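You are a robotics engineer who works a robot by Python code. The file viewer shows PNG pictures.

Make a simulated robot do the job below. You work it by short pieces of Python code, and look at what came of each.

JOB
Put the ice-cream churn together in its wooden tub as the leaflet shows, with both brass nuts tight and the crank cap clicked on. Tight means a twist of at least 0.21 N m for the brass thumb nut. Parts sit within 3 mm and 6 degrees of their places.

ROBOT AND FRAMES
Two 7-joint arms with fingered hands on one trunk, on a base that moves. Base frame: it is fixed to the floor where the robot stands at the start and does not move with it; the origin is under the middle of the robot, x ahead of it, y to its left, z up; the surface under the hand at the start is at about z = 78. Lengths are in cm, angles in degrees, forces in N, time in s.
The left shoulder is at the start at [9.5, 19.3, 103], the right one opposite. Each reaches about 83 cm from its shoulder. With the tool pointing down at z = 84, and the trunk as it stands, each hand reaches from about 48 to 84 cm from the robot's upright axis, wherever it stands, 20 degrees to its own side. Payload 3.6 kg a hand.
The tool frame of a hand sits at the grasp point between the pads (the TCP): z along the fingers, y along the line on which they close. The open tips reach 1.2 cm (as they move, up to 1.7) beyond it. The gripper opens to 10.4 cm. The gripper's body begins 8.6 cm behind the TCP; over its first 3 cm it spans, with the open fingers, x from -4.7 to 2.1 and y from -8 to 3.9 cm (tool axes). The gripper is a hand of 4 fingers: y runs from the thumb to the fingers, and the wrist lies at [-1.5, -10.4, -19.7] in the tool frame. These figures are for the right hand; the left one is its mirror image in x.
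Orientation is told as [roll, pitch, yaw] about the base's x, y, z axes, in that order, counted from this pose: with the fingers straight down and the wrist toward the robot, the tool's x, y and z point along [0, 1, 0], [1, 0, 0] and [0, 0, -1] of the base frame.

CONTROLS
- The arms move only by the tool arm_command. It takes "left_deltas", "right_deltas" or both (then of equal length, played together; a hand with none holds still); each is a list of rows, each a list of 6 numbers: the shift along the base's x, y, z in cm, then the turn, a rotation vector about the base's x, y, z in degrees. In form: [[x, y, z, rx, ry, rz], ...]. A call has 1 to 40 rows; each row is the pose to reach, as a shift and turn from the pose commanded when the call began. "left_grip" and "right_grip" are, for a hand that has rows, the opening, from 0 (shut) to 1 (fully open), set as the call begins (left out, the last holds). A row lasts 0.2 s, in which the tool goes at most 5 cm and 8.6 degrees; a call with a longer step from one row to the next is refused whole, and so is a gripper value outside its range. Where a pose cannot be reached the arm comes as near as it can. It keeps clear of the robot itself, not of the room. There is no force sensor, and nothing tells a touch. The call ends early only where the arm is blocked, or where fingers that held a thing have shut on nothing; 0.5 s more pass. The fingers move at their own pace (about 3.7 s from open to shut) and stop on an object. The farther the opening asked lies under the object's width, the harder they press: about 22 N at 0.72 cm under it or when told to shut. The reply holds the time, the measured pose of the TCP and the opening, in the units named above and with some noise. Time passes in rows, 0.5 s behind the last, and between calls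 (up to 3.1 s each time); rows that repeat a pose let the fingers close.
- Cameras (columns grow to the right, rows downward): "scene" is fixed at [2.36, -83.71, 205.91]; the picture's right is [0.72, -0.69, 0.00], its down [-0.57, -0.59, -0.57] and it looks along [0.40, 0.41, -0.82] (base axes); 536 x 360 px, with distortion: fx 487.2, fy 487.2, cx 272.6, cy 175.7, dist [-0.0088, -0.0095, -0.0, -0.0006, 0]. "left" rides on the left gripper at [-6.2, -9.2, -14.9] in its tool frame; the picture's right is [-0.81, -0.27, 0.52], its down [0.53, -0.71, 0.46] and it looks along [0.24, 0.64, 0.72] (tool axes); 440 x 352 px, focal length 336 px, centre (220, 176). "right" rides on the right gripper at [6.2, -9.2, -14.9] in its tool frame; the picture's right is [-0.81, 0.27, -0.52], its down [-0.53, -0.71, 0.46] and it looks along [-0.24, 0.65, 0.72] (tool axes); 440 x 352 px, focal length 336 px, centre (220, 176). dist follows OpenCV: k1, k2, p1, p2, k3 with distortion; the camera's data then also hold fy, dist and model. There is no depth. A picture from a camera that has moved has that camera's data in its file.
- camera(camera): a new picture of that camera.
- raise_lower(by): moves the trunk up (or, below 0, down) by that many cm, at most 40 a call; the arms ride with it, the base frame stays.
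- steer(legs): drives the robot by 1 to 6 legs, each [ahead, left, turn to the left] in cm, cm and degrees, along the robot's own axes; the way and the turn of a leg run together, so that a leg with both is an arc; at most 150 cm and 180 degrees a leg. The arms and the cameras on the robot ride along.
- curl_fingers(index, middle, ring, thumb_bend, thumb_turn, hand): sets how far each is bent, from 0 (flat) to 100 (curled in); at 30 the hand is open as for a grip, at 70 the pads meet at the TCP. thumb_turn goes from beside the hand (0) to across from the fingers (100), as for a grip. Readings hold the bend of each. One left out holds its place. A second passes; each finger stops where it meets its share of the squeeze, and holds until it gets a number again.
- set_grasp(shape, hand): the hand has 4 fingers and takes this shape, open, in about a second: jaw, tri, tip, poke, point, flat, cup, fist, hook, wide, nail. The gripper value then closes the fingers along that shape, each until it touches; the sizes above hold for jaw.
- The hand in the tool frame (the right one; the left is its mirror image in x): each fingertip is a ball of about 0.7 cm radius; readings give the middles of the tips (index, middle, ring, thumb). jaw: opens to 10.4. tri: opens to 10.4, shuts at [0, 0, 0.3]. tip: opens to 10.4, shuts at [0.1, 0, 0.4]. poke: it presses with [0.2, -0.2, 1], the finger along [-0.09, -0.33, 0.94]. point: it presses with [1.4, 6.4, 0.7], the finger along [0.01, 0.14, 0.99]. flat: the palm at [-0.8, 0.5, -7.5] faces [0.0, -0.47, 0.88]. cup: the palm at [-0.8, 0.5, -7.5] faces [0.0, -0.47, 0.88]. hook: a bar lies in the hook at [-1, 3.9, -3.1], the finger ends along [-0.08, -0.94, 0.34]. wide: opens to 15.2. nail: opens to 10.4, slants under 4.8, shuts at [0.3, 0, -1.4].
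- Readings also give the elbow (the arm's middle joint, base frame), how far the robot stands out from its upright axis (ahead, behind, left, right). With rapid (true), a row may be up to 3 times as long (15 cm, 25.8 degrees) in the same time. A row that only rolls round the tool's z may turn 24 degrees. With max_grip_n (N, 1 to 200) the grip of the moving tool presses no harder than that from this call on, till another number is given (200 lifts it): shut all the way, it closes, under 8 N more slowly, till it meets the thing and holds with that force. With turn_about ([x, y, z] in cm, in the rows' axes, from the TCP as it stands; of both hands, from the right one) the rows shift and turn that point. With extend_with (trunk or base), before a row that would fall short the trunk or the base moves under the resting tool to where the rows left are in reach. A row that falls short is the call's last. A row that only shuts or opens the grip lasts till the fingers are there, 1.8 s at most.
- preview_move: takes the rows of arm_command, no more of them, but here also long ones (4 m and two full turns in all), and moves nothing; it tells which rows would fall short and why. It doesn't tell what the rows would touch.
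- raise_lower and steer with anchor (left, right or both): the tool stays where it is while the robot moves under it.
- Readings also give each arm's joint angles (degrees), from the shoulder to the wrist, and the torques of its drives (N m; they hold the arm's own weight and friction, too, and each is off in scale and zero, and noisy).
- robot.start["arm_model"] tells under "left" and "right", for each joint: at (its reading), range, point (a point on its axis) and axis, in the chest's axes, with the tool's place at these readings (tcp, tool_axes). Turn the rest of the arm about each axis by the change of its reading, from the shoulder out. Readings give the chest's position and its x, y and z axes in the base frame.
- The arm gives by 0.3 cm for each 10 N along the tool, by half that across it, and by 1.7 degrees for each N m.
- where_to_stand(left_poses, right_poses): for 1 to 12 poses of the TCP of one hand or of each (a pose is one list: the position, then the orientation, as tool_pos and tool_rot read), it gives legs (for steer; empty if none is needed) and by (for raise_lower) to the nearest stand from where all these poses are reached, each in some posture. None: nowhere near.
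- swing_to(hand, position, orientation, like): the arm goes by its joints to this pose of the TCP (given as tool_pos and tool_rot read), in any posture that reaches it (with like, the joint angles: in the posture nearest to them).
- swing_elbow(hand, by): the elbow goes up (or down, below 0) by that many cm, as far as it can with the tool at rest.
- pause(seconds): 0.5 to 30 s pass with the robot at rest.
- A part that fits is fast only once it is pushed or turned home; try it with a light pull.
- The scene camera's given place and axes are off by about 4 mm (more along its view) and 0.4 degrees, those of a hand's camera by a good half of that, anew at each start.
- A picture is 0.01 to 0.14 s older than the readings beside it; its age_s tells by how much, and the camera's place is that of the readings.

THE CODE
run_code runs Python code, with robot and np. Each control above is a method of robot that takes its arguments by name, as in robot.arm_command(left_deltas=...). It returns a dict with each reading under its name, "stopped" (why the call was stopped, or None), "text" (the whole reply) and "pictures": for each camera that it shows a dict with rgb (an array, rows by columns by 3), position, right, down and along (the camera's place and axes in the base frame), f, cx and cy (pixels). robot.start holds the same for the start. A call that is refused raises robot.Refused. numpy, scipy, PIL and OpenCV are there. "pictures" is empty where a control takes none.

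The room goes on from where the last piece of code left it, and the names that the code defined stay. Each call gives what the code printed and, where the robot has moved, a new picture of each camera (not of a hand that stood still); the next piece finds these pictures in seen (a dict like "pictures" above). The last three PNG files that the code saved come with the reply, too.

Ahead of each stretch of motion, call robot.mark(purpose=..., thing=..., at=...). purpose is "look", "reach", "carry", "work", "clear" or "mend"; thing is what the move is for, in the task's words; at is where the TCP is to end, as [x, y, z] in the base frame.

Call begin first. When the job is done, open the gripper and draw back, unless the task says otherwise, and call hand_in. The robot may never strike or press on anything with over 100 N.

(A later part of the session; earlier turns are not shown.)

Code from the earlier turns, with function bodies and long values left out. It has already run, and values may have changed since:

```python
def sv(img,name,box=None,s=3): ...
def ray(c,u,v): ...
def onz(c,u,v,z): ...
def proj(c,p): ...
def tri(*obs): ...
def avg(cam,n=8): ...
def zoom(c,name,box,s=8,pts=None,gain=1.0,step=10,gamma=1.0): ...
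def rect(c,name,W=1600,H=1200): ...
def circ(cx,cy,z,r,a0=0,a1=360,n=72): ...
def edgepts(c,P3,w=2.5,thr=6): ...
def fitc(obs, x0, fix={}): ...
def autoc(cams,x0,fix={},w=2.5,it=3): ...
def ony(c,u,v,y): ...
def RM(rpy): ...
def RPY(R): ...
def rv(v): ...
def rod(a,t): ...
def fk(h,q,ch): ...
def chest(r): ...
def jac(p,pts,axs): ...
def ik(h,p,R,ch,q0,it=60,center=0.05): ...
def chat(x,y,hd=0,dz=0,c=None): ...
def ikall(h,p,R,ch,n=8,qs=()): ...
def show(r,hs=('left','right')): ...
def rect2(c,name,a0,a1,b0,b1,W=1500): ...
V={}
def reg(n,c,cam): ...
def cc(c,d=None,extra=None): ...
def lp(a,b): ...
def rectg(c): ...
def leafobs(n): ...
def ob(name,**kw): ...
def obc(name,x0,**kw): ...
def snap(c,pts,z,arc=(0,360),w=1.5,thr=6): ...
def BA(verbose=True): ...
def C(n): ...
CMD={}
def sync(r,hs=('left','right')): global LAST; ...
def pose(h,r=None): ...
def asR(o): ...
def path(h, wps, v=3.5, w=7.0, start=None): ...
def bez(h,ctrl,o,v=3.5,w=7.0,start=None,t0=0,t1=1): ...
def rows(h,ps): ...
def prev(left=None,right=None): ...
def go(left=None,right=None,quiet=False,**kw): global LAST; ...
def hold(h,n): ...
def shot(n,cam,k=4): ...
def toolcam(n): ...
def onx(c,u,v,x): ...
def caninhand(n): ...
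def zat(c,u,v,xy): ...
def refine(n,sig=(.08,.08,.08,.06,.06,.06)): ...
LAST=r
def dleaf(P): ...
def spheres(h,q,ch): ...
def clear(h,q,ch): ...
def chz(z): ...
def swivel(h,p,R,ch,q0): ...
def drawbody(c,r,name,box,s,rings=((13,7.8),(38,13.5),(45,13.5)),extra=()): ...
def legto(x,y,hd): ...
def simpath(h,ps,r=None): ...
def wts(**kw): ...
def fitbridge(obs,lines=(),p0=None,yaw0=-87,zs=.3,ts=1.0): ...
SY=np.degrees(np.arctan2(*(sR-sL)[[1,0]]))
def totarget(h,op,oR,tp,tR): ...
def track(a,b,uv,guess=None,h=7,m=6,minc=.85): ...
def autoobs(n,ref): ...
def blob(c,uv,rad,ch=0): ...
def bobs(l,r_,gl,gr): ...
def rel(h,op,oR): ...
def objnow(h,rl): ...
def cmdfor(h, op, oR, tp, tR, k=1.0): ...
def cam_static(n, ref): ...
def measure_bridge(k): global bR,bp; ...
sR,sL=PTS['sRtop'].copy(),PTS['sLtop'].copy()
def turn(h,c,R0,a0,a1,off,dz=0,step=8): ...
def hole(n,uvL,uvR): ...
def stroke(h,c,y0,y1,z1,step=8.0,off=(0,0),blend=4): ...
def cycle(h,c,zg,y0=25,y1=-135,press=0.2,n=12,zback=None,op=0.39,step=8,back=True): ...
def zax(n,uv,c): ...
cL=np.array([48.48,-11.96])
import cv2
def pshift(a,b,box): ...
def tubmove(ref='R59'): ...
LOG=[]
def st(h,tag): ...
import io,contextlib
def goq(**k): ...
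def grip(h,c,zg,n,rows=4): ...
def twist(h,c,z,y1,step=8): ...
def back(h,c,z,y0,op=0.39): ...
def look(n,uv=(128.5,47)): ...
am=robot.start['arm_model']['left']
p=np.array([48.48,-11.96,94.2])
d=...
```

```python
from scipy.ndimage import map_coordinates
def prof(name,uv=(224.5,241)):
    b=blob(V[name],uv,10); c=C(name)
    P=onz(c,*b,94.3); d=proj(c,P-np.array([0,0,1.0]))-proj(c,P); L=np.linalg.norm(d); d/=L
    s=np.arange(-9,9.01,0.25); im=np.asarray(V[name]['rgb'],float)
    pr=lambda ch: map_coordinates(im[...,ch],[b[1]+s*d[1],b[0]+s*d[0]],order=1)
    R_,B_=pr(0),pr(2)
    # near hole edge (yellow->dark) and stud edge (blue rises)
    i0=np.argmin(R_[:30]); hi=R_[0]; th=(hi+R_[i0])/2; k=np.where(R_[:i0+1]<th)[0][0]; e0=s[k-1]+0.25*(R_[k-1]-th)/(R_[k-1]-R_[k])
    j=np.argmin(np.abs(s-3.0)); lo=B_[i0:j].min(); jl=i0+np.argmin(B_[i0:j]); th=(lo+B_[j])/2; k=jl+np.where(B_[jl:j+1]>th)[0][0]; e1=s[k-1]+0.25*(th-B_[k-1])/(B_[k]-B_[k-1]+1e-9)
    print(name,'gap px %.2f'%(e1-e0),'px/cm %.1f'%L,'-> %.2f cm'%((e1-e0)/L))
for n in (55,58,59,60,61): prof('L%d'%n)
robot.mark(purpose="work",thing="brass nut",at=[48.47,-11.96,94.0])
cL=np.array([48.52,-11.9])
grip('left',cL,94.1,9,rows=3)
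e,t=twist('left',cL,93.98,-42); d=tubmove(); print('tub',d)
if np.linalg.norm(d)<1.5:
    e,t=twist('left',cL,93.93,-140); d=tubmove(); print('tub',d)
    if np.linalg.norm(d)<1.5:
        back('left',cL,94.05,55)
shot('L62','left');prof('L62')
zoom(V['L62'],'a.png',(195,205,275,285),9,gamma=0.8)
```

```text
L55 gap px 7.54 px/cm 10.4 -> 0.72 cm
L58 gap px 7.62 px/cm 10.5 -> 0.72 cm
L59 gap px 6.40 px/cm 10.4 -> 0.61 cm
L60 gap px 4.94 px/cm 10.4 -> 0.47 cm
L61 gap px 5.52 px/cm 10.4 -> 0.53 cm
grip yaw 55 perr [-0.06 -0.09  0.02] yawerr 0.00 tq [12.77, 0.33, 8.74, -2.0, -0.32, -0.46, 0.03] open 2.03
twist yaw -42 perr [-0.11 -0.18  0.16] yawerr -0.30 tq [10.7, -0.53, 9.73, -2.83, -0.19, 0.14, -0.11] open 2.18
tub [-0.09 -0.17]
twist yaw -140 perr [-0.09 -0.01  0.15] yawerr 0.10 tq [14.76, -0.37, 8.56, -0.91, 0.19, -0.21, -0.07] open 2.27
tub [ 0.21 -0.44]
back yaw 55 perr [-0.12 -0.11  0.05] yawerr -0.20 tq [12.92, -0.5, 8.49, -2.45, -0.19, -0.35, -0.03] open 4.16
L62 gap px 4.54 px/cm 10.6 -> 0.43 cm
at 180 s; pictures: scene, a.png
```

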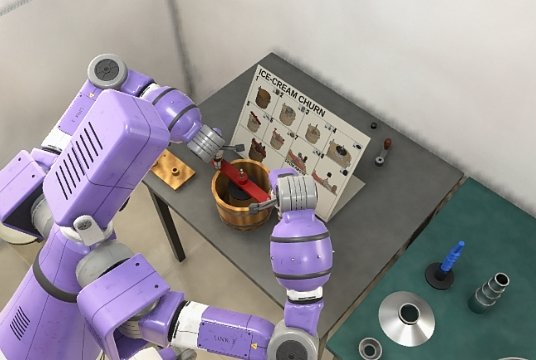

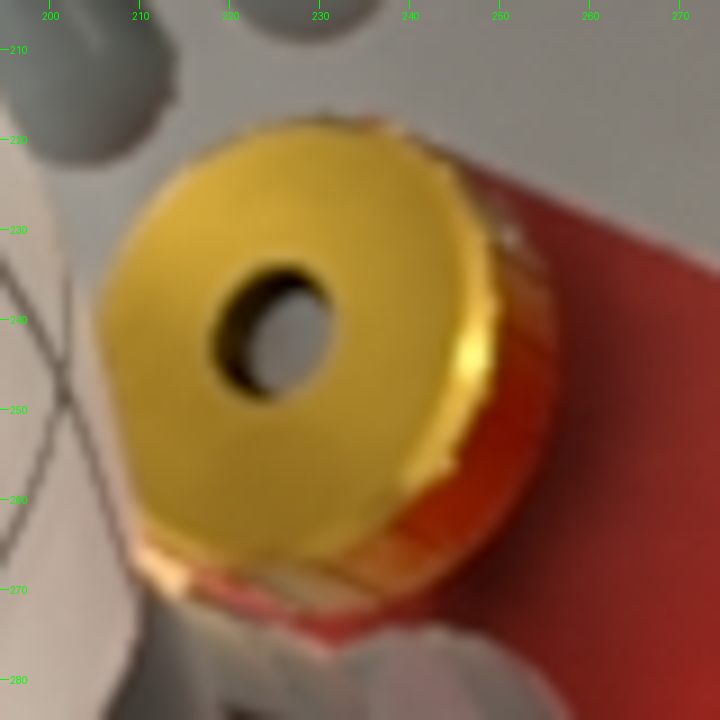

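```python
show(LAST,('left',))
robot.mark(purpose="work",thing="brass nut",at=[48.47,-11.96,94.0])
cL=np.array([48.55,-11.88])
grip('left',cL,94.05,9,rows=3)
e,t=twist('left',cL,93.9,-42); d=tubmove(); print('tub',d)
if np.linalg.norm(d)<1.5:
    e,t=twist('left',cL,93.85,-140); d=tubmove(); print('tub',d)
    if np.linalg.norm(d)<1.5:
        back('left',cL,94.0,55)
shot('L63','left');prof('L63')
zoom(V['L63'],'a.png',(195,205,275,285),9,gamma=0.8)
```

```text
t 180.5 stopped None base [-1.69, -21.43, 0.1] chest [4.3, -21.77, 113.45] [0.8552, -0.0021, -0.5183]
  left [48.4, -12.01, 94.1] [-0.4, 0.3, 54.8] open 4.16 q [140.2, 24.3, -109.0, 110.7, 77.8, -101.3, 137.9] 
     tq [12.92, -0.5, 8.49, -2.45, -0.19, -0.35, -0.03] elbow [34.56, 7.58, 121.17] 
     tips [[-0.89, 2.74, 0.42], [0.9, 2.84, 0.33], [2.47, -0.71, -5.61], [0.15, -2.79, 0.32]] [55.0, 54.0, 95.0, 54.0, 100.0]
grip yaw 55 perr [-0.11  0.1   0.04] yawerr -0.20 tq [12.92, -0.32, 9.06, -1.8, -0.15, -0.29, 0.0] open 2.04
twist yaw -42 perr [0.06 0.   0.08] yawerr -0.10 tq [10.32, -1.42, 9.37, -1.09, 0.17, 0.05, -0.05] open 1.73
tub [-0.01  0.01]
twist yaw -140 perr [-0.07 -0.17  0.05] yawerr -0.20 tq [14.72, 1.63, 8.59, -1.99, -0.1, -0.57, 0.13] open 1.92
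tub [-0.04 -0.24]
back yaw 55 perr [-0.14 -0.03  0.04] yawerr 0.10 tq [12.2, -0.47, 8.56, -2.58, -0.18, -0.35, -0.04] open 4.09
L63 gap px 3.60 px/cm 10.7 -> 0.34 cm
at 193 s; pictures: scene, a.png
```

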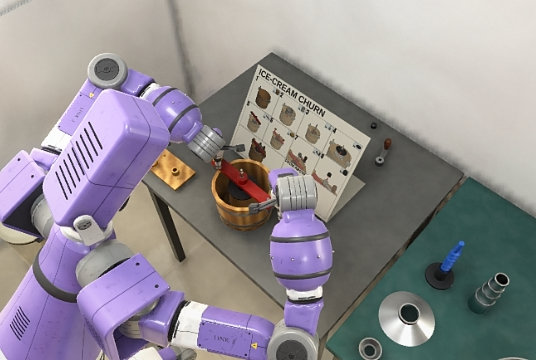

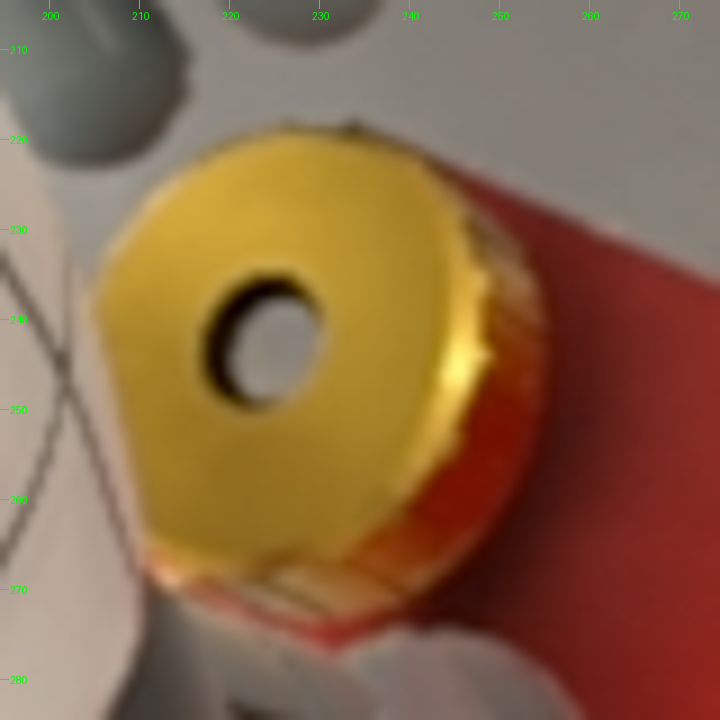

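```python
robot.mark(purpose="work",thing="brass nut",at=[48.47,-11.96,93.9])
grip('left',cL,93.98,9,rows=3)
e,t=twist('left',cL,93.87,-42); d=tubmove(); print('tub',d)
if np.linalg.norm(d)<1.5:
    e,t=twist('left',cL,93.82,-140); d=tubmove(); print('tub',d)
    if np.linalg.norm(d)<1.5:
        back('left',cL,93.95,55)
shot('L64','left');prof('L64')
shot('R64','right');cam_static('R64','R39')
zoom(V['L64'],'a.png',(195,205,275,285),9,gamma=0.8)
zoom(V['R64'],'b.png',(100,30,155,80),14,gamma=0.8)
```

```text
grip yaw 55 perr [-0.05  0.1   0.11] yawerr 0.00 tq [12.68, -0.28, 8.66, -2.28, -0.13, -0.25, 0.0] open 1.83
twist yaw -42 perr [-0.12 -0.09  0.1 ] yawerr -0.40 tq [10.52, -1.37, 7.77, -1.96, 0.02, -0.22, -0.16] open 2.03
tub [0.08 0.  ]
twist yaw -140 perr [-0.11 -0.22 -0.01] yawerr 0.00 tq [14.42, 0.64, 7.83, -2.21, -0.12, -0.23, -0.1] open 1.99
tub [ 0.08 -0.21]
back yaw 55 perr [-0.12 -0.02  0.17] yawerr 0.00 tq [12.36, -0.43, 8.49, -2.7, -0.16, -0.38, -0.01] open 4.15
L64 gap px 2.86 px/cm 10.6 -> 0.27 cm
R64 image shift [ 0.01 -0.99]
at 205 s; pictures: scene, a.png, b.png
```

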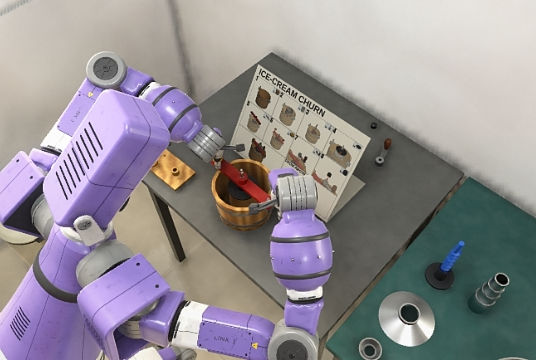

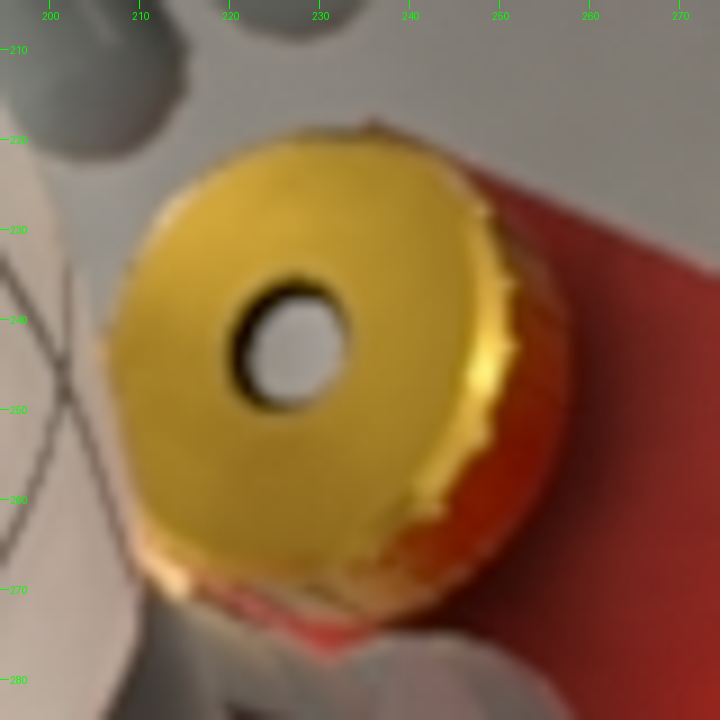

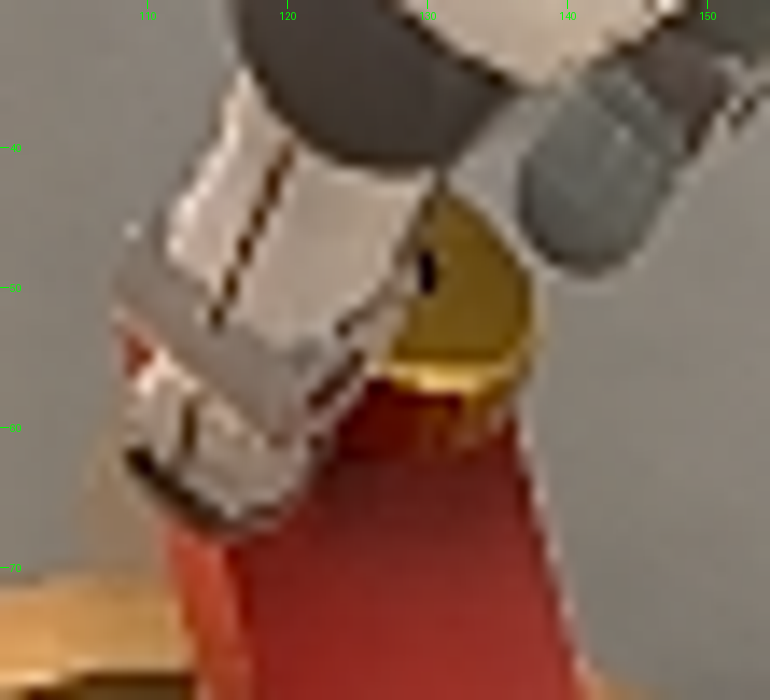

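```python
robot.mark(purpose="work",thing="brass nut",at=[48.47,-11.96,93.9])
grip('left',cL,93.9,9,rows=3)
e,t=twist('left',cL,93.83,-42); d=tubmove(); print('tub',d)
shot('L65a','left')
if np.linalg.norm(d)<1.5:
    e,t=twist('left',cL,93.8,-140); d=tubmove(); print('tub',d)
    if np.linalg.norm(d)<1.5:
        back('left',cL,93.9,55)
shot('L65','left')
shot('R65','right');cam_static('R65','R39')
zoom(V['L65'],'a.png',(195,205,275,285),9,gamma=0.8)
zoom(V['R65'],'b.png',(100,30,155,80),14,gamma=0.8)
zoom(V['L65a'],'c.png',(180,190,300,310),7,gamma=0.8)
```

```text
grip yaw 55 perr [-0.15 -0.02  0.09] yawerr 0.00 tq [12.76, 0.17, 8.54, -2.28, -0.21, -0.38, 0.07] open 2.09
twist yaw -42 perr [-0.13  0.    0.14] yawerr 0.10 tq [10.3, -1.59, 9.25, -2.03, -0.04, 0.19, -0.06] open 1.84
tub [-0.09 -0.17]
twist yaw -140 perr [-0.1   0.02  0.14] yawerr -0.30 tq [14.44, 0.5, 7.36, -1.28, -0.14, -0.47, 0.09] open 1.84
tub [-0.02 -0.39]
back yaw 55 perr [-0.14  0.02  0.13] yawerr 0.00 tq [13.16, -0.48, 8.84, -2.27, -0.21, -0.32, 0.07] open 3.95
R65 image shift [-0.08 -0.99]
at 217 s; pictures: scene, a.png, b.png, c.png
```

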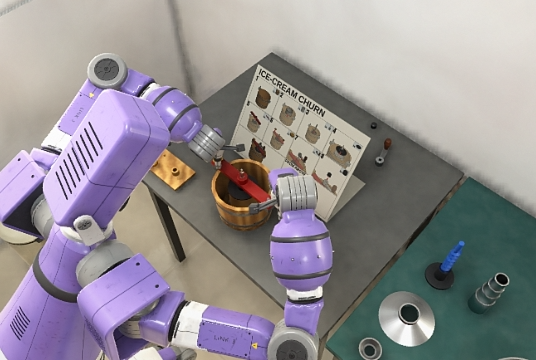

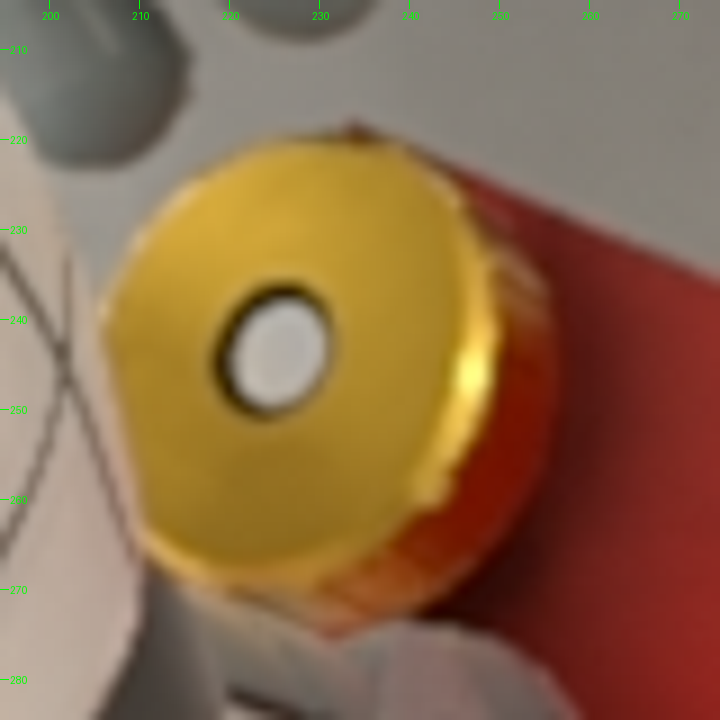

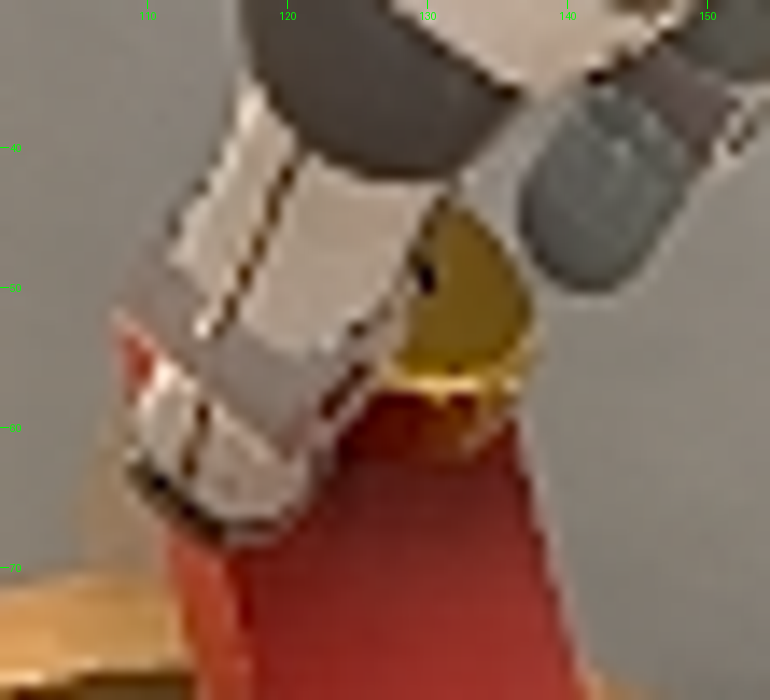

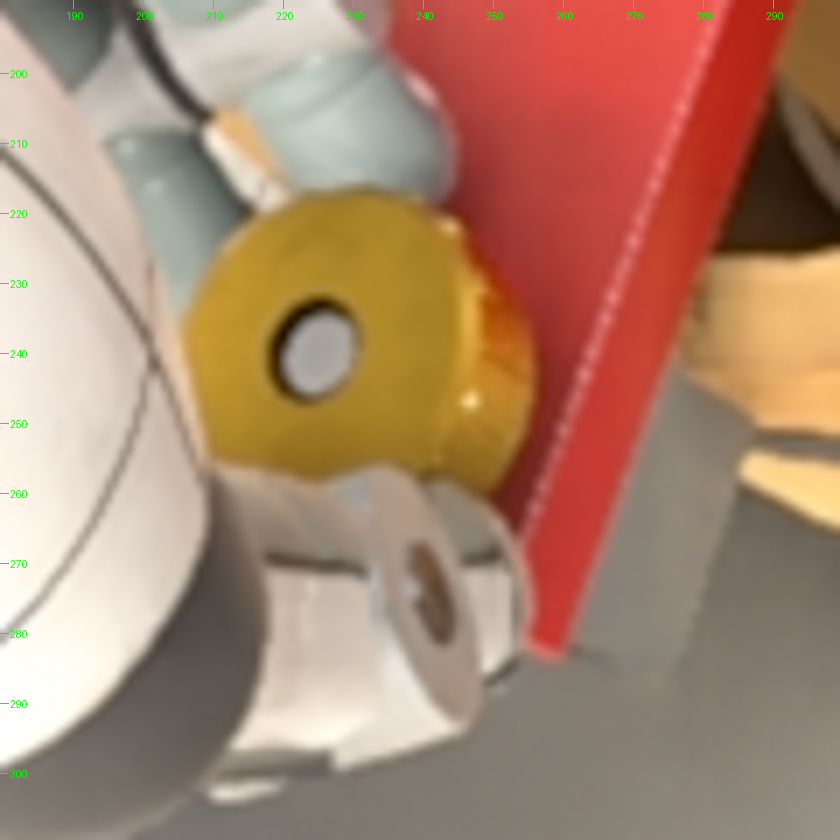

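```python
u=np.array([np.cos(np.radians(SY)),np.sin(np.radians(SY)),0]); nrm=np.array([-u[1],u[0],0])
def edgepts(name,pA,pB,n=12,w=3):
    im=np.asarray(V[name]['rgb'],float); pA=np.array(pA,float);pB=np.array(pB,float)
    d=(pB-pA)/np.linalg.norm(pB-pA); nn=np.array([-d[1],d[0]]); out=[]
    for t in np.linspace(0,1,n):
        p=pA+(pB-pA)*t; s=np.arange(-w,w+.01,0.1)
        pr=np.stack([map_coordinates(im[...,ch],[p[1]+s*nn[1],p[0]+s*nn[0]],order=3) for ch in range(3)],1)
        g=np.linalg.norm(np.gradient(pr,axis=0),axis=1); out.append(p+nn*s[np.argmax(g)])
    return np.array(out)
for name,hz,E in (('L58',94.48,[((255,220.7),(270,218)),((256,273.5),(275,272))]),('L65a',93.98,[((283.5,190),(256,263)),((236,191),(237.5,180))]),('L65',93.95,[((255,227),(274,235)),((258,289),(290,315))])):
    c=C(name); b=blob(V[name],(224.5,241),10) if name=='L58' else ({'L65a':(224.3,239.8),'L65':(225,243.6)})[name]
    H=onz(c,*b,hz)
    for z in (92.3,92.5,92.7,92.9):
        print(name,z,H.round(2),[round(float(np.mean([(onz(c,*p,z)-H)@nrm for p in edgepts(name,*e,w=1.5)])),2) for e in E])
zoom(V['L65'],'a.png',(190,170,340,330),6)
zoom(V['L65a'],'b.png',(190,100,340,300),5)
```

```text
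L58 92.3 [ 48.51 -11.9   94.48] [1.78, -1.44]
L58 92.5 [ 48.51 -11.9   94.48] [1.68, -1.5]
L58 92.7 [ 48.51 -11.9   94.48] [1.59, -1.56]
L58 92.9 [ 48.51 -11.9   94.48] [1.49, -1.62]
L65a 92.3 [ 48.49 -11.94  93.98] [-1.37, 1.88]
L65a 92.5 [ 48.49 -11.94  93.98] [-1.48, 1.72]
L65a 92.7 [ 48.49 -11.94  93.98] [-1.6, 1.57]
L65a 92.9 [ 48.49 -11.94  93.98] [-1.71, 1.41]
L65 92.3 [ 48.52 -11.73  93.95] [1.7, -1.46]
L65 92.5 [ 48.52 -11.73  93.95] [1.67, -1.45]
L65 92.7 [ 48.52 -11.73  93.95] [1.64, -1.44]
L65 92.9 [ 48.52 -11.73  93.95] [1.62, -1.43]
at 217 s; pictures: a.png, b.png
```

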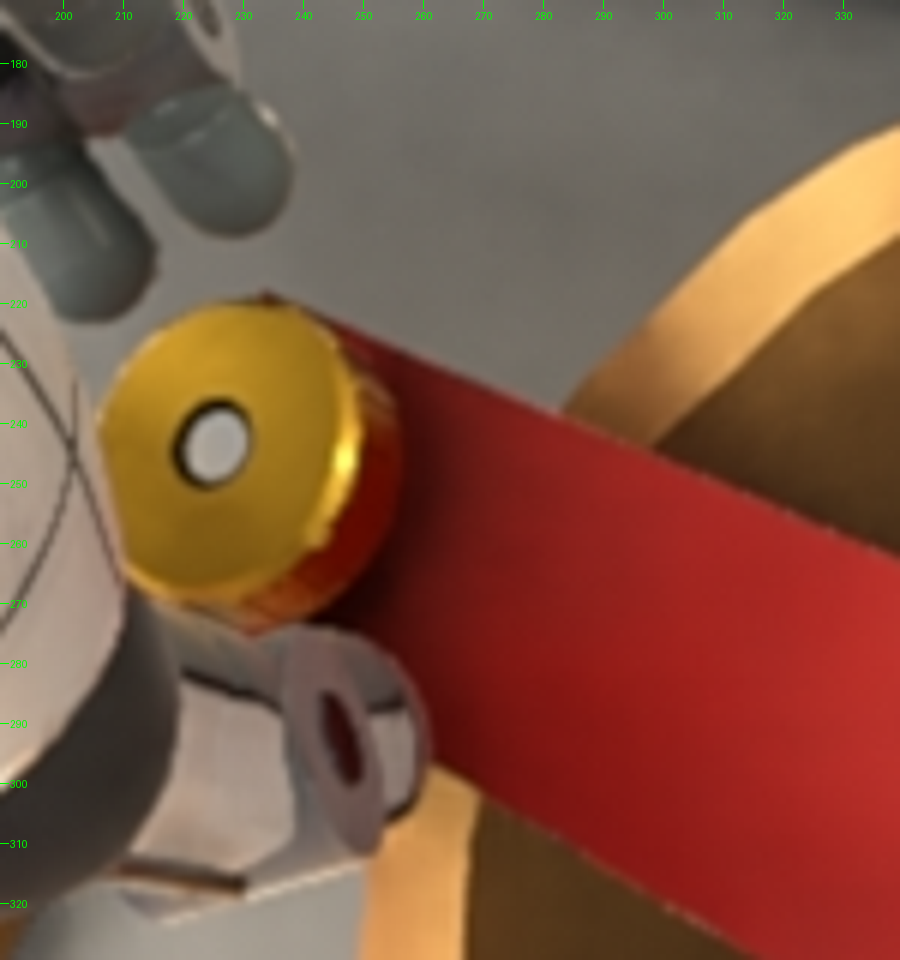

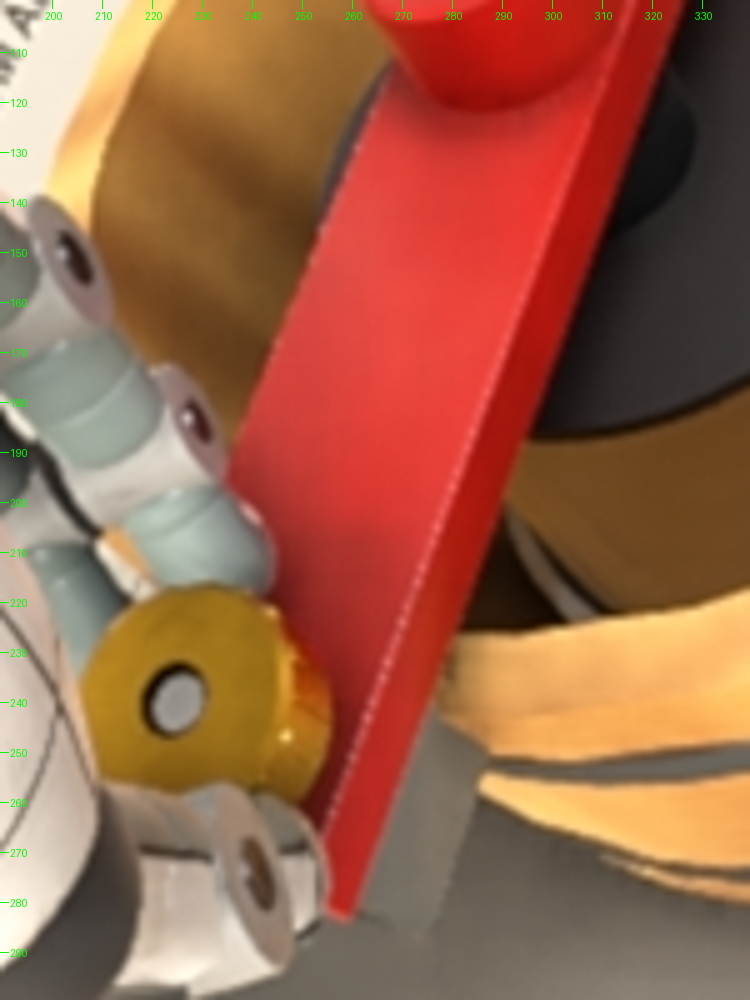

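```python
robot.mark(purpose="work",thing="brass nut",at=[48.47,-11.96,93.9])
grip('left',cL,93.85,9,rows=3)
shot('L66g','left')
e,t=twist('left',cL,93.82,-42); d=tubmove(); print('tub',d)
shot('L66a','left')
if np.linalg.norm(d)<1.5:
    e,t=twist('left',cL,93.8,-140); d=tubmove(); print('tub',d)
    if np.linalg.norm(d)<1.5:
        back('left',cL,93.88,55)
shot('L66','left')
zoom(V['L66'],'a.png',(195,205,275,285),9,gamma=0.8)
zoom(V['L66g'],'b.png',(195,205,275,285),9,gamma=0.8)
zoom(V['L66a'],'c.png',(195,205,275,285),9,gamma=0.8)
```

```text
grip yaw 55 perr [-0.11  0.11  0.11] yawerr 0.10 tq [12.84, -0.65, 9.14, -1.8, -0.14, -0.23, -0.01] open 2.08
twist yaw -42 perr [ 0.02 -0.25  0.22] yawerr 0.10 tq [9.66, -1.93, 9.29, 0.3, 0.46, 0.28, -0.09] open 1.98
tub [-0.04  0.23]
twist yaw -140 perr [-0.17 -0.17  0.11] yawerr 0.30 tq [14.46, 0.35, 7.8, -1.77, -0.13, -0.26, -0.09] open 1.87
tub [ 0.69 -0.98]
back yaw 55 perr [-0.03  0.11  0.08] yawerr -0.20 tq [12.51, -0.19, 8.4, -2.49, -0.18, -0.36, 0.07] open 4.06
at 229 s; pictures: scene, a.png, b.png, c.png
```

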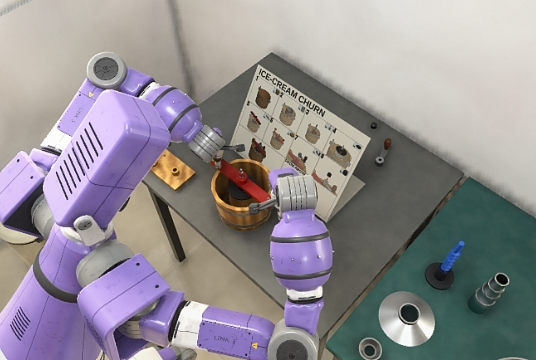

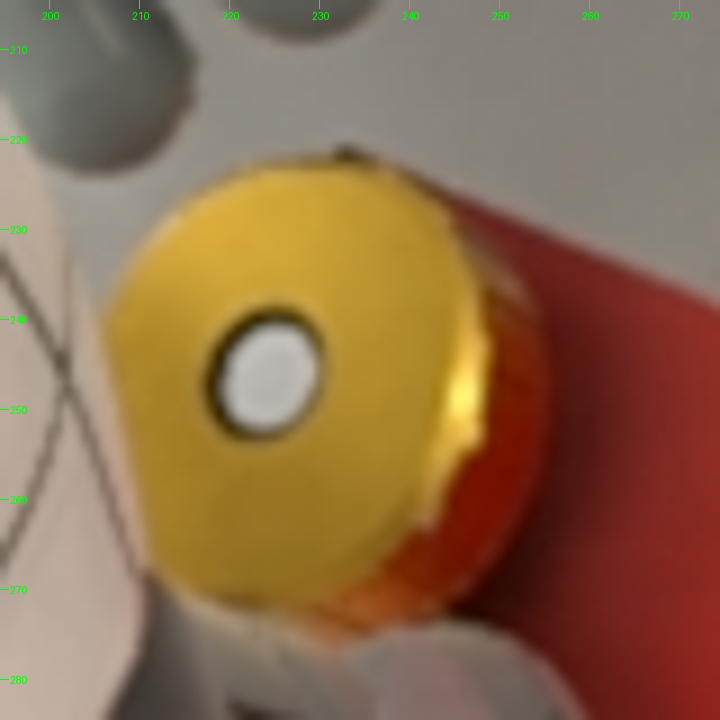

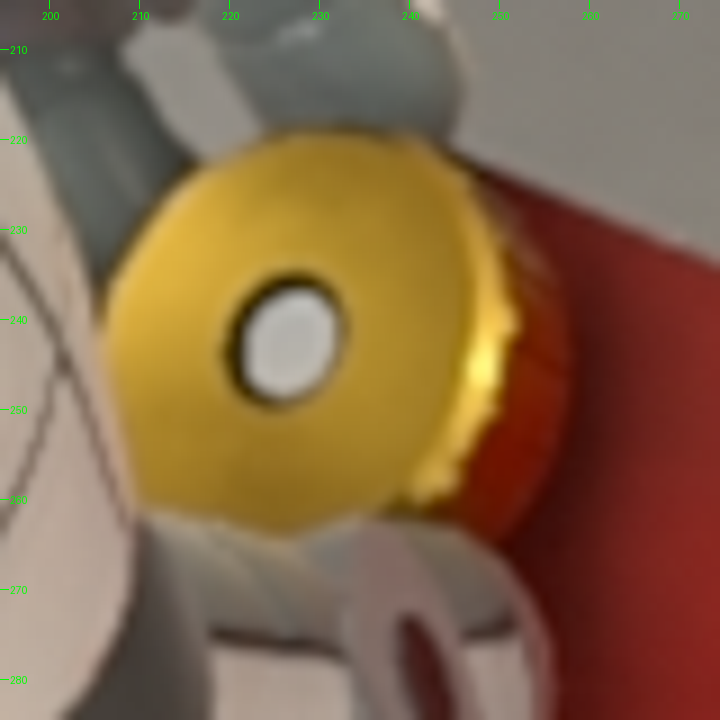

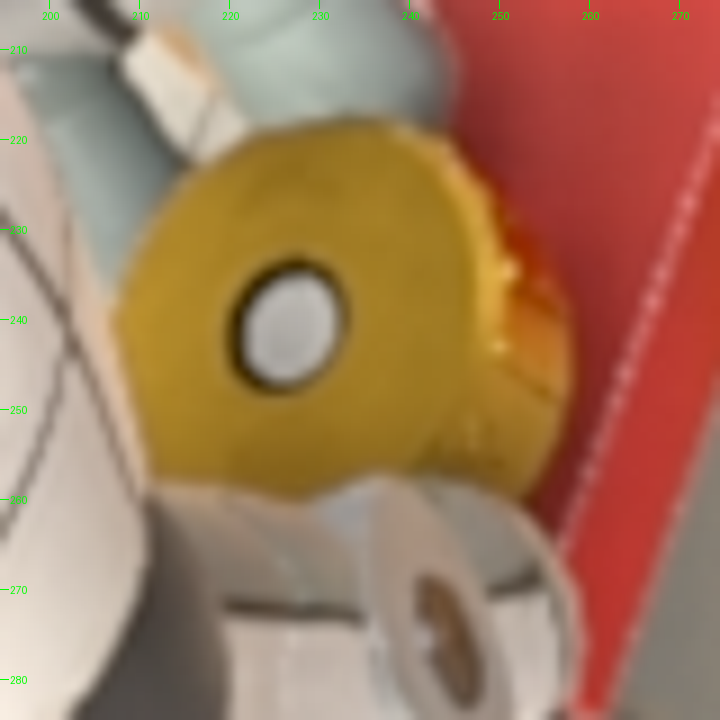

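```python
from scipy import ndimage as ndi
def studoff(name,uv):
    im=np.asarray(V[name]['rgb'],float); x0,y0=int(uv[0])-12,int(uv[1])-12
    p=cv2.resize(im[y0:y0+25,x0:x0+25],None,fx=8,fy=8,interpolation=cv2.INTER_CUBIC)
    B=p[...,2]; Y=p[...,0]
    yy,xx=np.mgrid[:200,:200]
    m=B>(B[90:110,90:110].mean()+30)/2; l,_=ndi.label(m); m=l==l[100,100]
    bg=np.median(Y[(xx-100)**2+(yy-100)**2>80**2])
    h=((p[...,0]-p[...,2])<0.55*np.median((p[...,0]-p[...,2])[(xx-100)**2+(yy-100)**2>80**2])); l,_=ndi.label(h); h=ndi.binary_fill_holes(l==l[100,100])
    a=np.array([xx[m].mean(),yy[m].mean()]); b=np.array([xx[h].mean(),yy[h].mean()])
    f=lambda q:(q+0.5)/8-0.5+np.array([x0,y0])
    print(name,'stud',f(a).round(2),'hole',f(b).round(2),'off',((a-b)/8).round(2))
    return f(a)
for n,uv in (('L64',(227,243)),('L65a',(224.5,240)),('L65',(225,243.6)),('L66g',(226.5,242.5)),('L66a',(226.5,241)),('L66',(224,246))): 
    a=studoff(n,uv); print('   ',onz(C(n),*a,93.92).round(2))
shot('R66','right');cam_static('R66','R39')
b,_=pshift(V['R59'],V['R66'],(200,40,280,130))
for nm,box in (('Rstud',(135,175,185,225)),('boss',(120,85,170,140)),('rimL',(45,65,115,135))):
    print(nm,pshift(V['R59'],V['R66'],box)[0]-b)
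sv(V['R66']['rgb'],'a.png')
```

```text
L64 stud [227.79 243.57] hole [226.53 243.09] off [1.26 0.48]
    [ 48.53 -12.04  93.92]
L65a stud [225.28 240.16] hole [224.53 239.61] off [0.75 0.55]
    [ 48.47 -11.95  93.92]
L65 stud [225.68 243.83] hole [225.   243.71] off [0.68 0.12]
    [ 48.53 -11.76  93.92]
L66g stud [226.85 242.73] hole [226.27 242.51] off [0.58 0.23]
    [ 48.61 -12.11  93.92]
L66a stud [226.94 241.06] hole [226.46 240.87] off [0.48 0.19]
    [ 48.35 -12.15  93.92]
L66 stud [224.58 246.41] hole [223.98 246.36] off [0.6  0.05]
    [ 48.45 -11.87  93.92]
R66 image shift [-0.15 -0.86]
Rstud [ 0.44 -0.73]
boss [-0.3  -0.26]
rimL [-0.62 -0.52]
at 229 s; pictures: a.png
```

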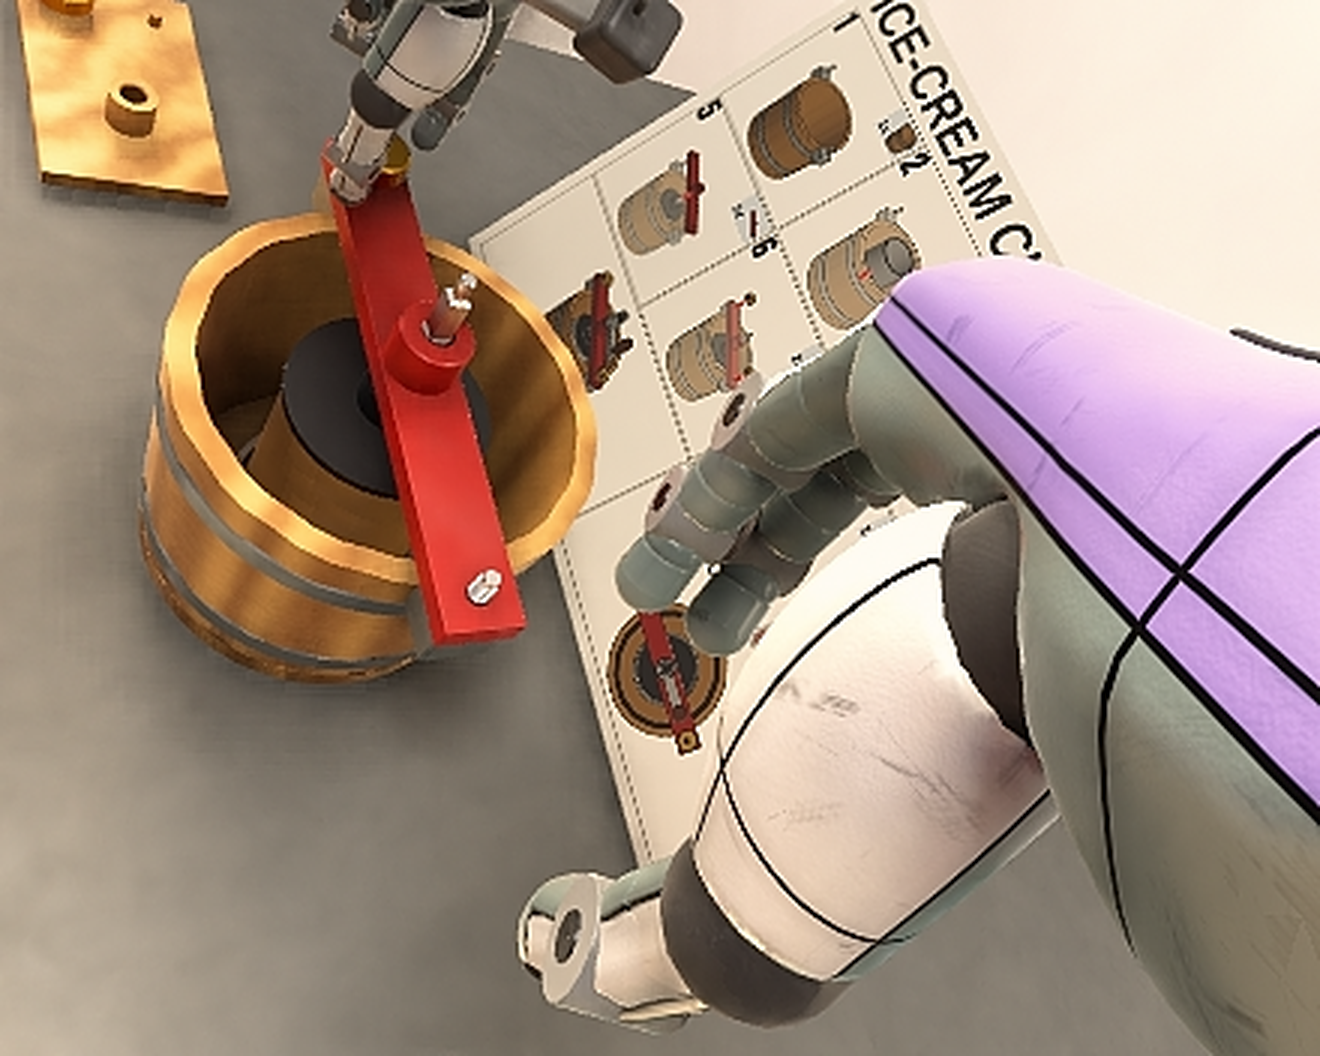

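```python
from scipy.spatial.transform import Rotation as Rot
def axes_tool(h,q):
    m=robot.start['arm_model'][h]
    Rm=np.eye(3); t=np.zeros(3); A=[];Pp=[]
    for i in range(7):
        a=Rm@np.array(m['axis'][i],float); p=Rm@np.array(m['point'][i],float)+t
        A.append(a);Pp.append(p)
        Ri=Rot.from_rotvec(a/np.linalg.norm(a)*np.radians(q[i]-m['at'][i])).as_matrix()
        Rm=Ri@Rm; t=Ri@(t-p)+p
    tcp=Rm@np.array(m['tcp'],float)+t; Rt=Rm@np.array(m['tool_axes'],float).T
    return np.array([Rt.T@a for a in A]),np.array([Rt.T@(p-tcp) for p in Pp]),Rt
A,Pp,Rt=axes_tool('left',LAST['left_joint angles'])
print(A[4:].round(2),Pp[4:].round(1))
print((np.array(LAST['chest axes']).T@Rt).round(2))
def wristM(h,rd):
    A,Pp,_=axes_tool(h,rd[h+'_joint angles']); tq=np.array(rd[h+'_joint torques'])
    M=np.linalg.solve(A[4:],tq[4:]); rr=-np.array([1.5 if h=='left' else -1.5,-10.4,-19.7]); rr/=np.linalg.norm(rr)
    return M,M@rr
for L in LOG:
    M,mr=wristM('left',L[6]); print(L[0],round(L[2]),'yawerr %.1f'%L[3],M.round(2),'along %.2f'%mr)
rs=[robot.camera(camera='scene') for i in range(6)]
for r_ in rs: print(r_['clock'],r_['left_tool_pos'],r_['left_tool_rot'],r_['left_joint torques'])
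```

```text
[[ 0.66  0.68 -0.32]
 [ 0.75 -0.53  0.4 ]
 [-0.   -0.6  -0.8 ]] [[ 14.4   2.9 -26. ]
 [  1.5 -10.4 -19.7]
 [  1.5  -7.1 -15.3]]
[[-0.82  0.58  0.  ]
 [ 0.58  0.82 -0.  ]
 [-0.    0.   -1.  ]]
grip 25 yawerr -0.1 [-0.26 -0.05 -0.02] along -0.03
twist -55 yawerr -0.1 [-0.02 -0.51  0.34] along 0.07
twist -135 yawerr -0.1 [-0.48 -0.46  0.2 ] along -0.01
back 25 yawerr 0.1 [-0.35  0.07 -0.01] along 0.04
grip 25 yawerr -0.1 [-0.17 -0.04  0.02] along 0.01
twist -58 yawerr -0.4 [-0.16 -0.5   0.32] along 0.06
twist -140 yawerr 0.0 [-0.66 -0.44  0.12] along -0.06
back 55 yawerr 0.2 [-0.39  0.06 -0.12] along -0.05
grip 55 yawerr 0.0 [-0.56  0.04 -0.07] along -0.00
twist -42 yawerr -0.3 [-0.2   0.12  0.05] along 0.11
twist -140 yawerr 0.1 [-0.21 -0.11  0.17] along 0.11
back 55 yawerr -0.2 [-0.39  0.09 -0.03] along 0.04
grip 55 yawerr -0.2 [-0.32  0.07 -0.05] along 0.01
twist -42 yawerr -0.1 [ 0.11 -0.19  0.21] along 0.09
twist -140 yawerr -0.2 [ 0.02 -0.54  0.24] along -0.04
back 55 yawerr 0.1 [-0.39  0.1  -0.02] along 0.05
grip 55 yawerr 0.0 [-0.27  0.06 -0.04] along 0.01
twist -42 yawerr -0.4 [0.29 0.04 0.17] along 0.15
twist -140 yawerr 0.0 [ 0.1  -0.13  0.23] along 0.13
back 55 yawerr 0.0 [-0.39  0.11 -0.07] along 0.02
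grip 55 yawerr 0.0 [-0.42  0.04 -0.12] along -0.06
twist -42 yawerr 0.1 [-0.16 -0.05  0.11] along 0.09
twist -140 yawerr -0.3 [ 0.07 -0.44  0.22] along -0.02
back 55 yawerr 0.0 [-0.37  0.01 -0.09] along -0.05
grip 55 yawerr 0.1 [-0.27  0.04 -0.02] along 0.02
twist -42 yawerr 0.1 [ 0.16 -0.58  0.55] along 0.20
twist -140 yawerr 0.3 [ 0.1  -0.16  0.24] along 0.13
back 55 yawerr -0.2 [-0.38  0.05 -0.12] along -0.06
Traceback (most recent call last):
  File "code101", line 23, in <module>
    for r_ in rs: print(r_['clock'],r_['left_tool_pos'],r_['left_tool_rot'],r_['left_joint torques'])
                        ~~^^^^^^^^^
KeyError: 'clock'
at 229 s; pictures: none, as the robot has not moved
```

```python
for n,uv,z in (('L53',(224.79,241.09),-0.14),('L66g',(226.85,242.73),0.03),('L66a',(226.94,241.06),0.03),('L66',(224.58,246.41),0.05),('L65',(225.68,243.83),0.08),('L64',(227.79,243.57),0.15)):
    print(n,onz(toolcam(n),*uv,z).round(2))
print(pose('left')[0],CMD['left'][0])
c=C('R66')
zoom(V['R66'],'a.png',(135,175,190,225),14,pts=[proj(c,sR)])
zoom(V['R66'],'b.png',(125,80,180,135),14,pts=[proj(c,np.array([48.9,-21.95,97.9]))])
```

```text
L53 [-0.   -0.14 -0.14]
L66g [-0.34 -0.19  0.03]
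L66a [-0.19 -0.21  0.03]
L66 [ 0.01 -0.12  0.05]
L65 [-0.05  0.13  0.08]
L64 [-0.19 -0.09  0.15]
[ 48.52 -11.77  93.96] [ 48.55 -11.88  93.88]
at 229 s; pictures: a.png, b.png
```

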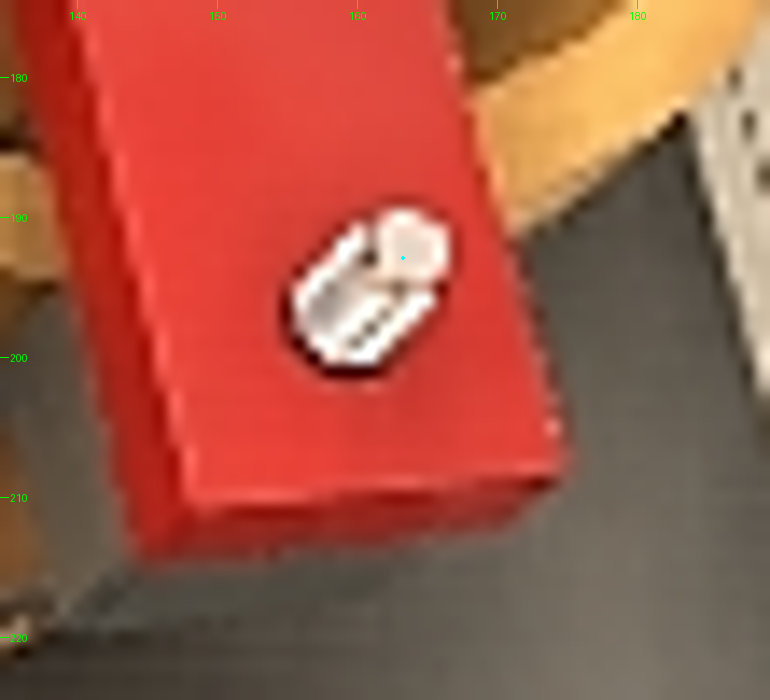

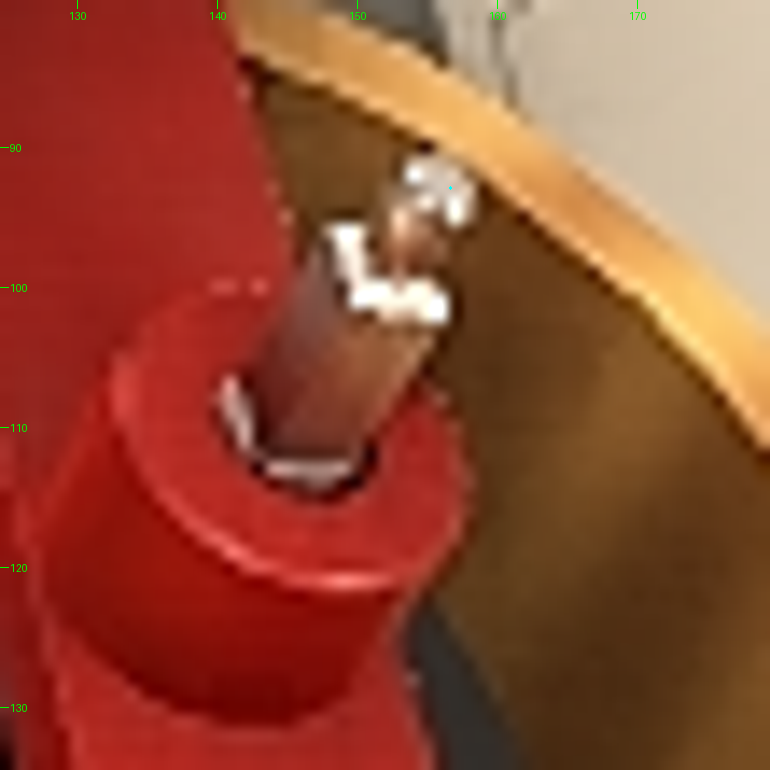

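```python
def st(h,tag):
    p,R=pose(h); e=RPY(R)[2]-RPY(CMD[h][1])[2]
    tq=LAST[h+'_joint torques']; M,mr=wristM(h,LAST)
    LOG.append((tag,p.copy(),RPY(CMD[h][1])[2],e,tq,LAST[h+'_joint angles'],LAST))
    print(tag,'yaw %.0f'%RPY(CMD[h][1])[2],'p',p.round(2),'perr',(p-CMD[h][0]).round(2),'yawerr %.2f'%e,'M',M.round(2),'along %.2f'%mr,'tq',tq[:4],'open',LAST[h+'_opening'])
    return e,mr
def twist2(h,s,z,y1,corr,step=6):
    p0,R0=CMD[h]; y0=RPY(R0)[2]; n=int(np.ceil(abs(y1-y0)/step)); ps=[]
    f=lambda R:np.array([s[0]+corr[0],s[1]+corr[1],z])+0.14*R[:,1]
    d0=p0-f(R0)
    for i in range(1,n+1):
        R=RM([0,0,y0+(y1-y0)*i/n]); ps.append((f(R)+d0*max(0,1-i/3),R))
    goq(**{h:ps}); return st(h,'twist')
robot.mark(purpose="work",thing="brass nut",at=[48.5,-11.85,93.85])
sLn=np.array([48.43,-11.88])
grip('left',(48.55,-11.86),93.77,200,rows=4)
print(LAST['left_fingertips'])
shot('L67g','left')
twist2('left',sLn,93.75,25,(0.05,0.05)); print('tub',tubmove('R66'))
print(LAST['left_fingertips'])
shot('L67a','left');shot('R67','right')
zoom(V['L67g'],'a.png',(190,195,280,290),9,gamma=0.8)
zoom(V['L67a'],'b.png',(190,195,280,290),9,gamma=0.8)
zoom(V['R67'],'c.png',(100,25,165,80),14,gamma=0.8)
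```

```text
grip yaw 55 p [ 48.51 -11.96  93.97] perr [-0.04 -0.1   0.2 ] yawerr -0.20 M [-0.25  0.1  -0.09] along -0.01 tq [11.27, -0.06, 7.12, -1.93] open 1.8
[[-0.97, 1.52, 0.48], [0.91, 1.46, 0.54], [2.53, -0.75, -5.55], [0.0, -2.19, 0.4]]
twist yaw 25 p [ 48.45 -11.76  93.86] perr [-0.16  0.01  0.11] yawerr 0.30 M [-0.58 -0.06  0.3 ] along 0.27 tq [12.3, -0.72, 9.13, -2.45] open 1.58
tub [-0.    0.18]
[[-0.83, 1.39, 0.39], [1.06, 1.13, 0.3], [2.56, -0.49, -6.59], [-0.65, -2.06, 0.27]]
at 232 s; pictures: scene, left, a.png, b.png, c.png
```

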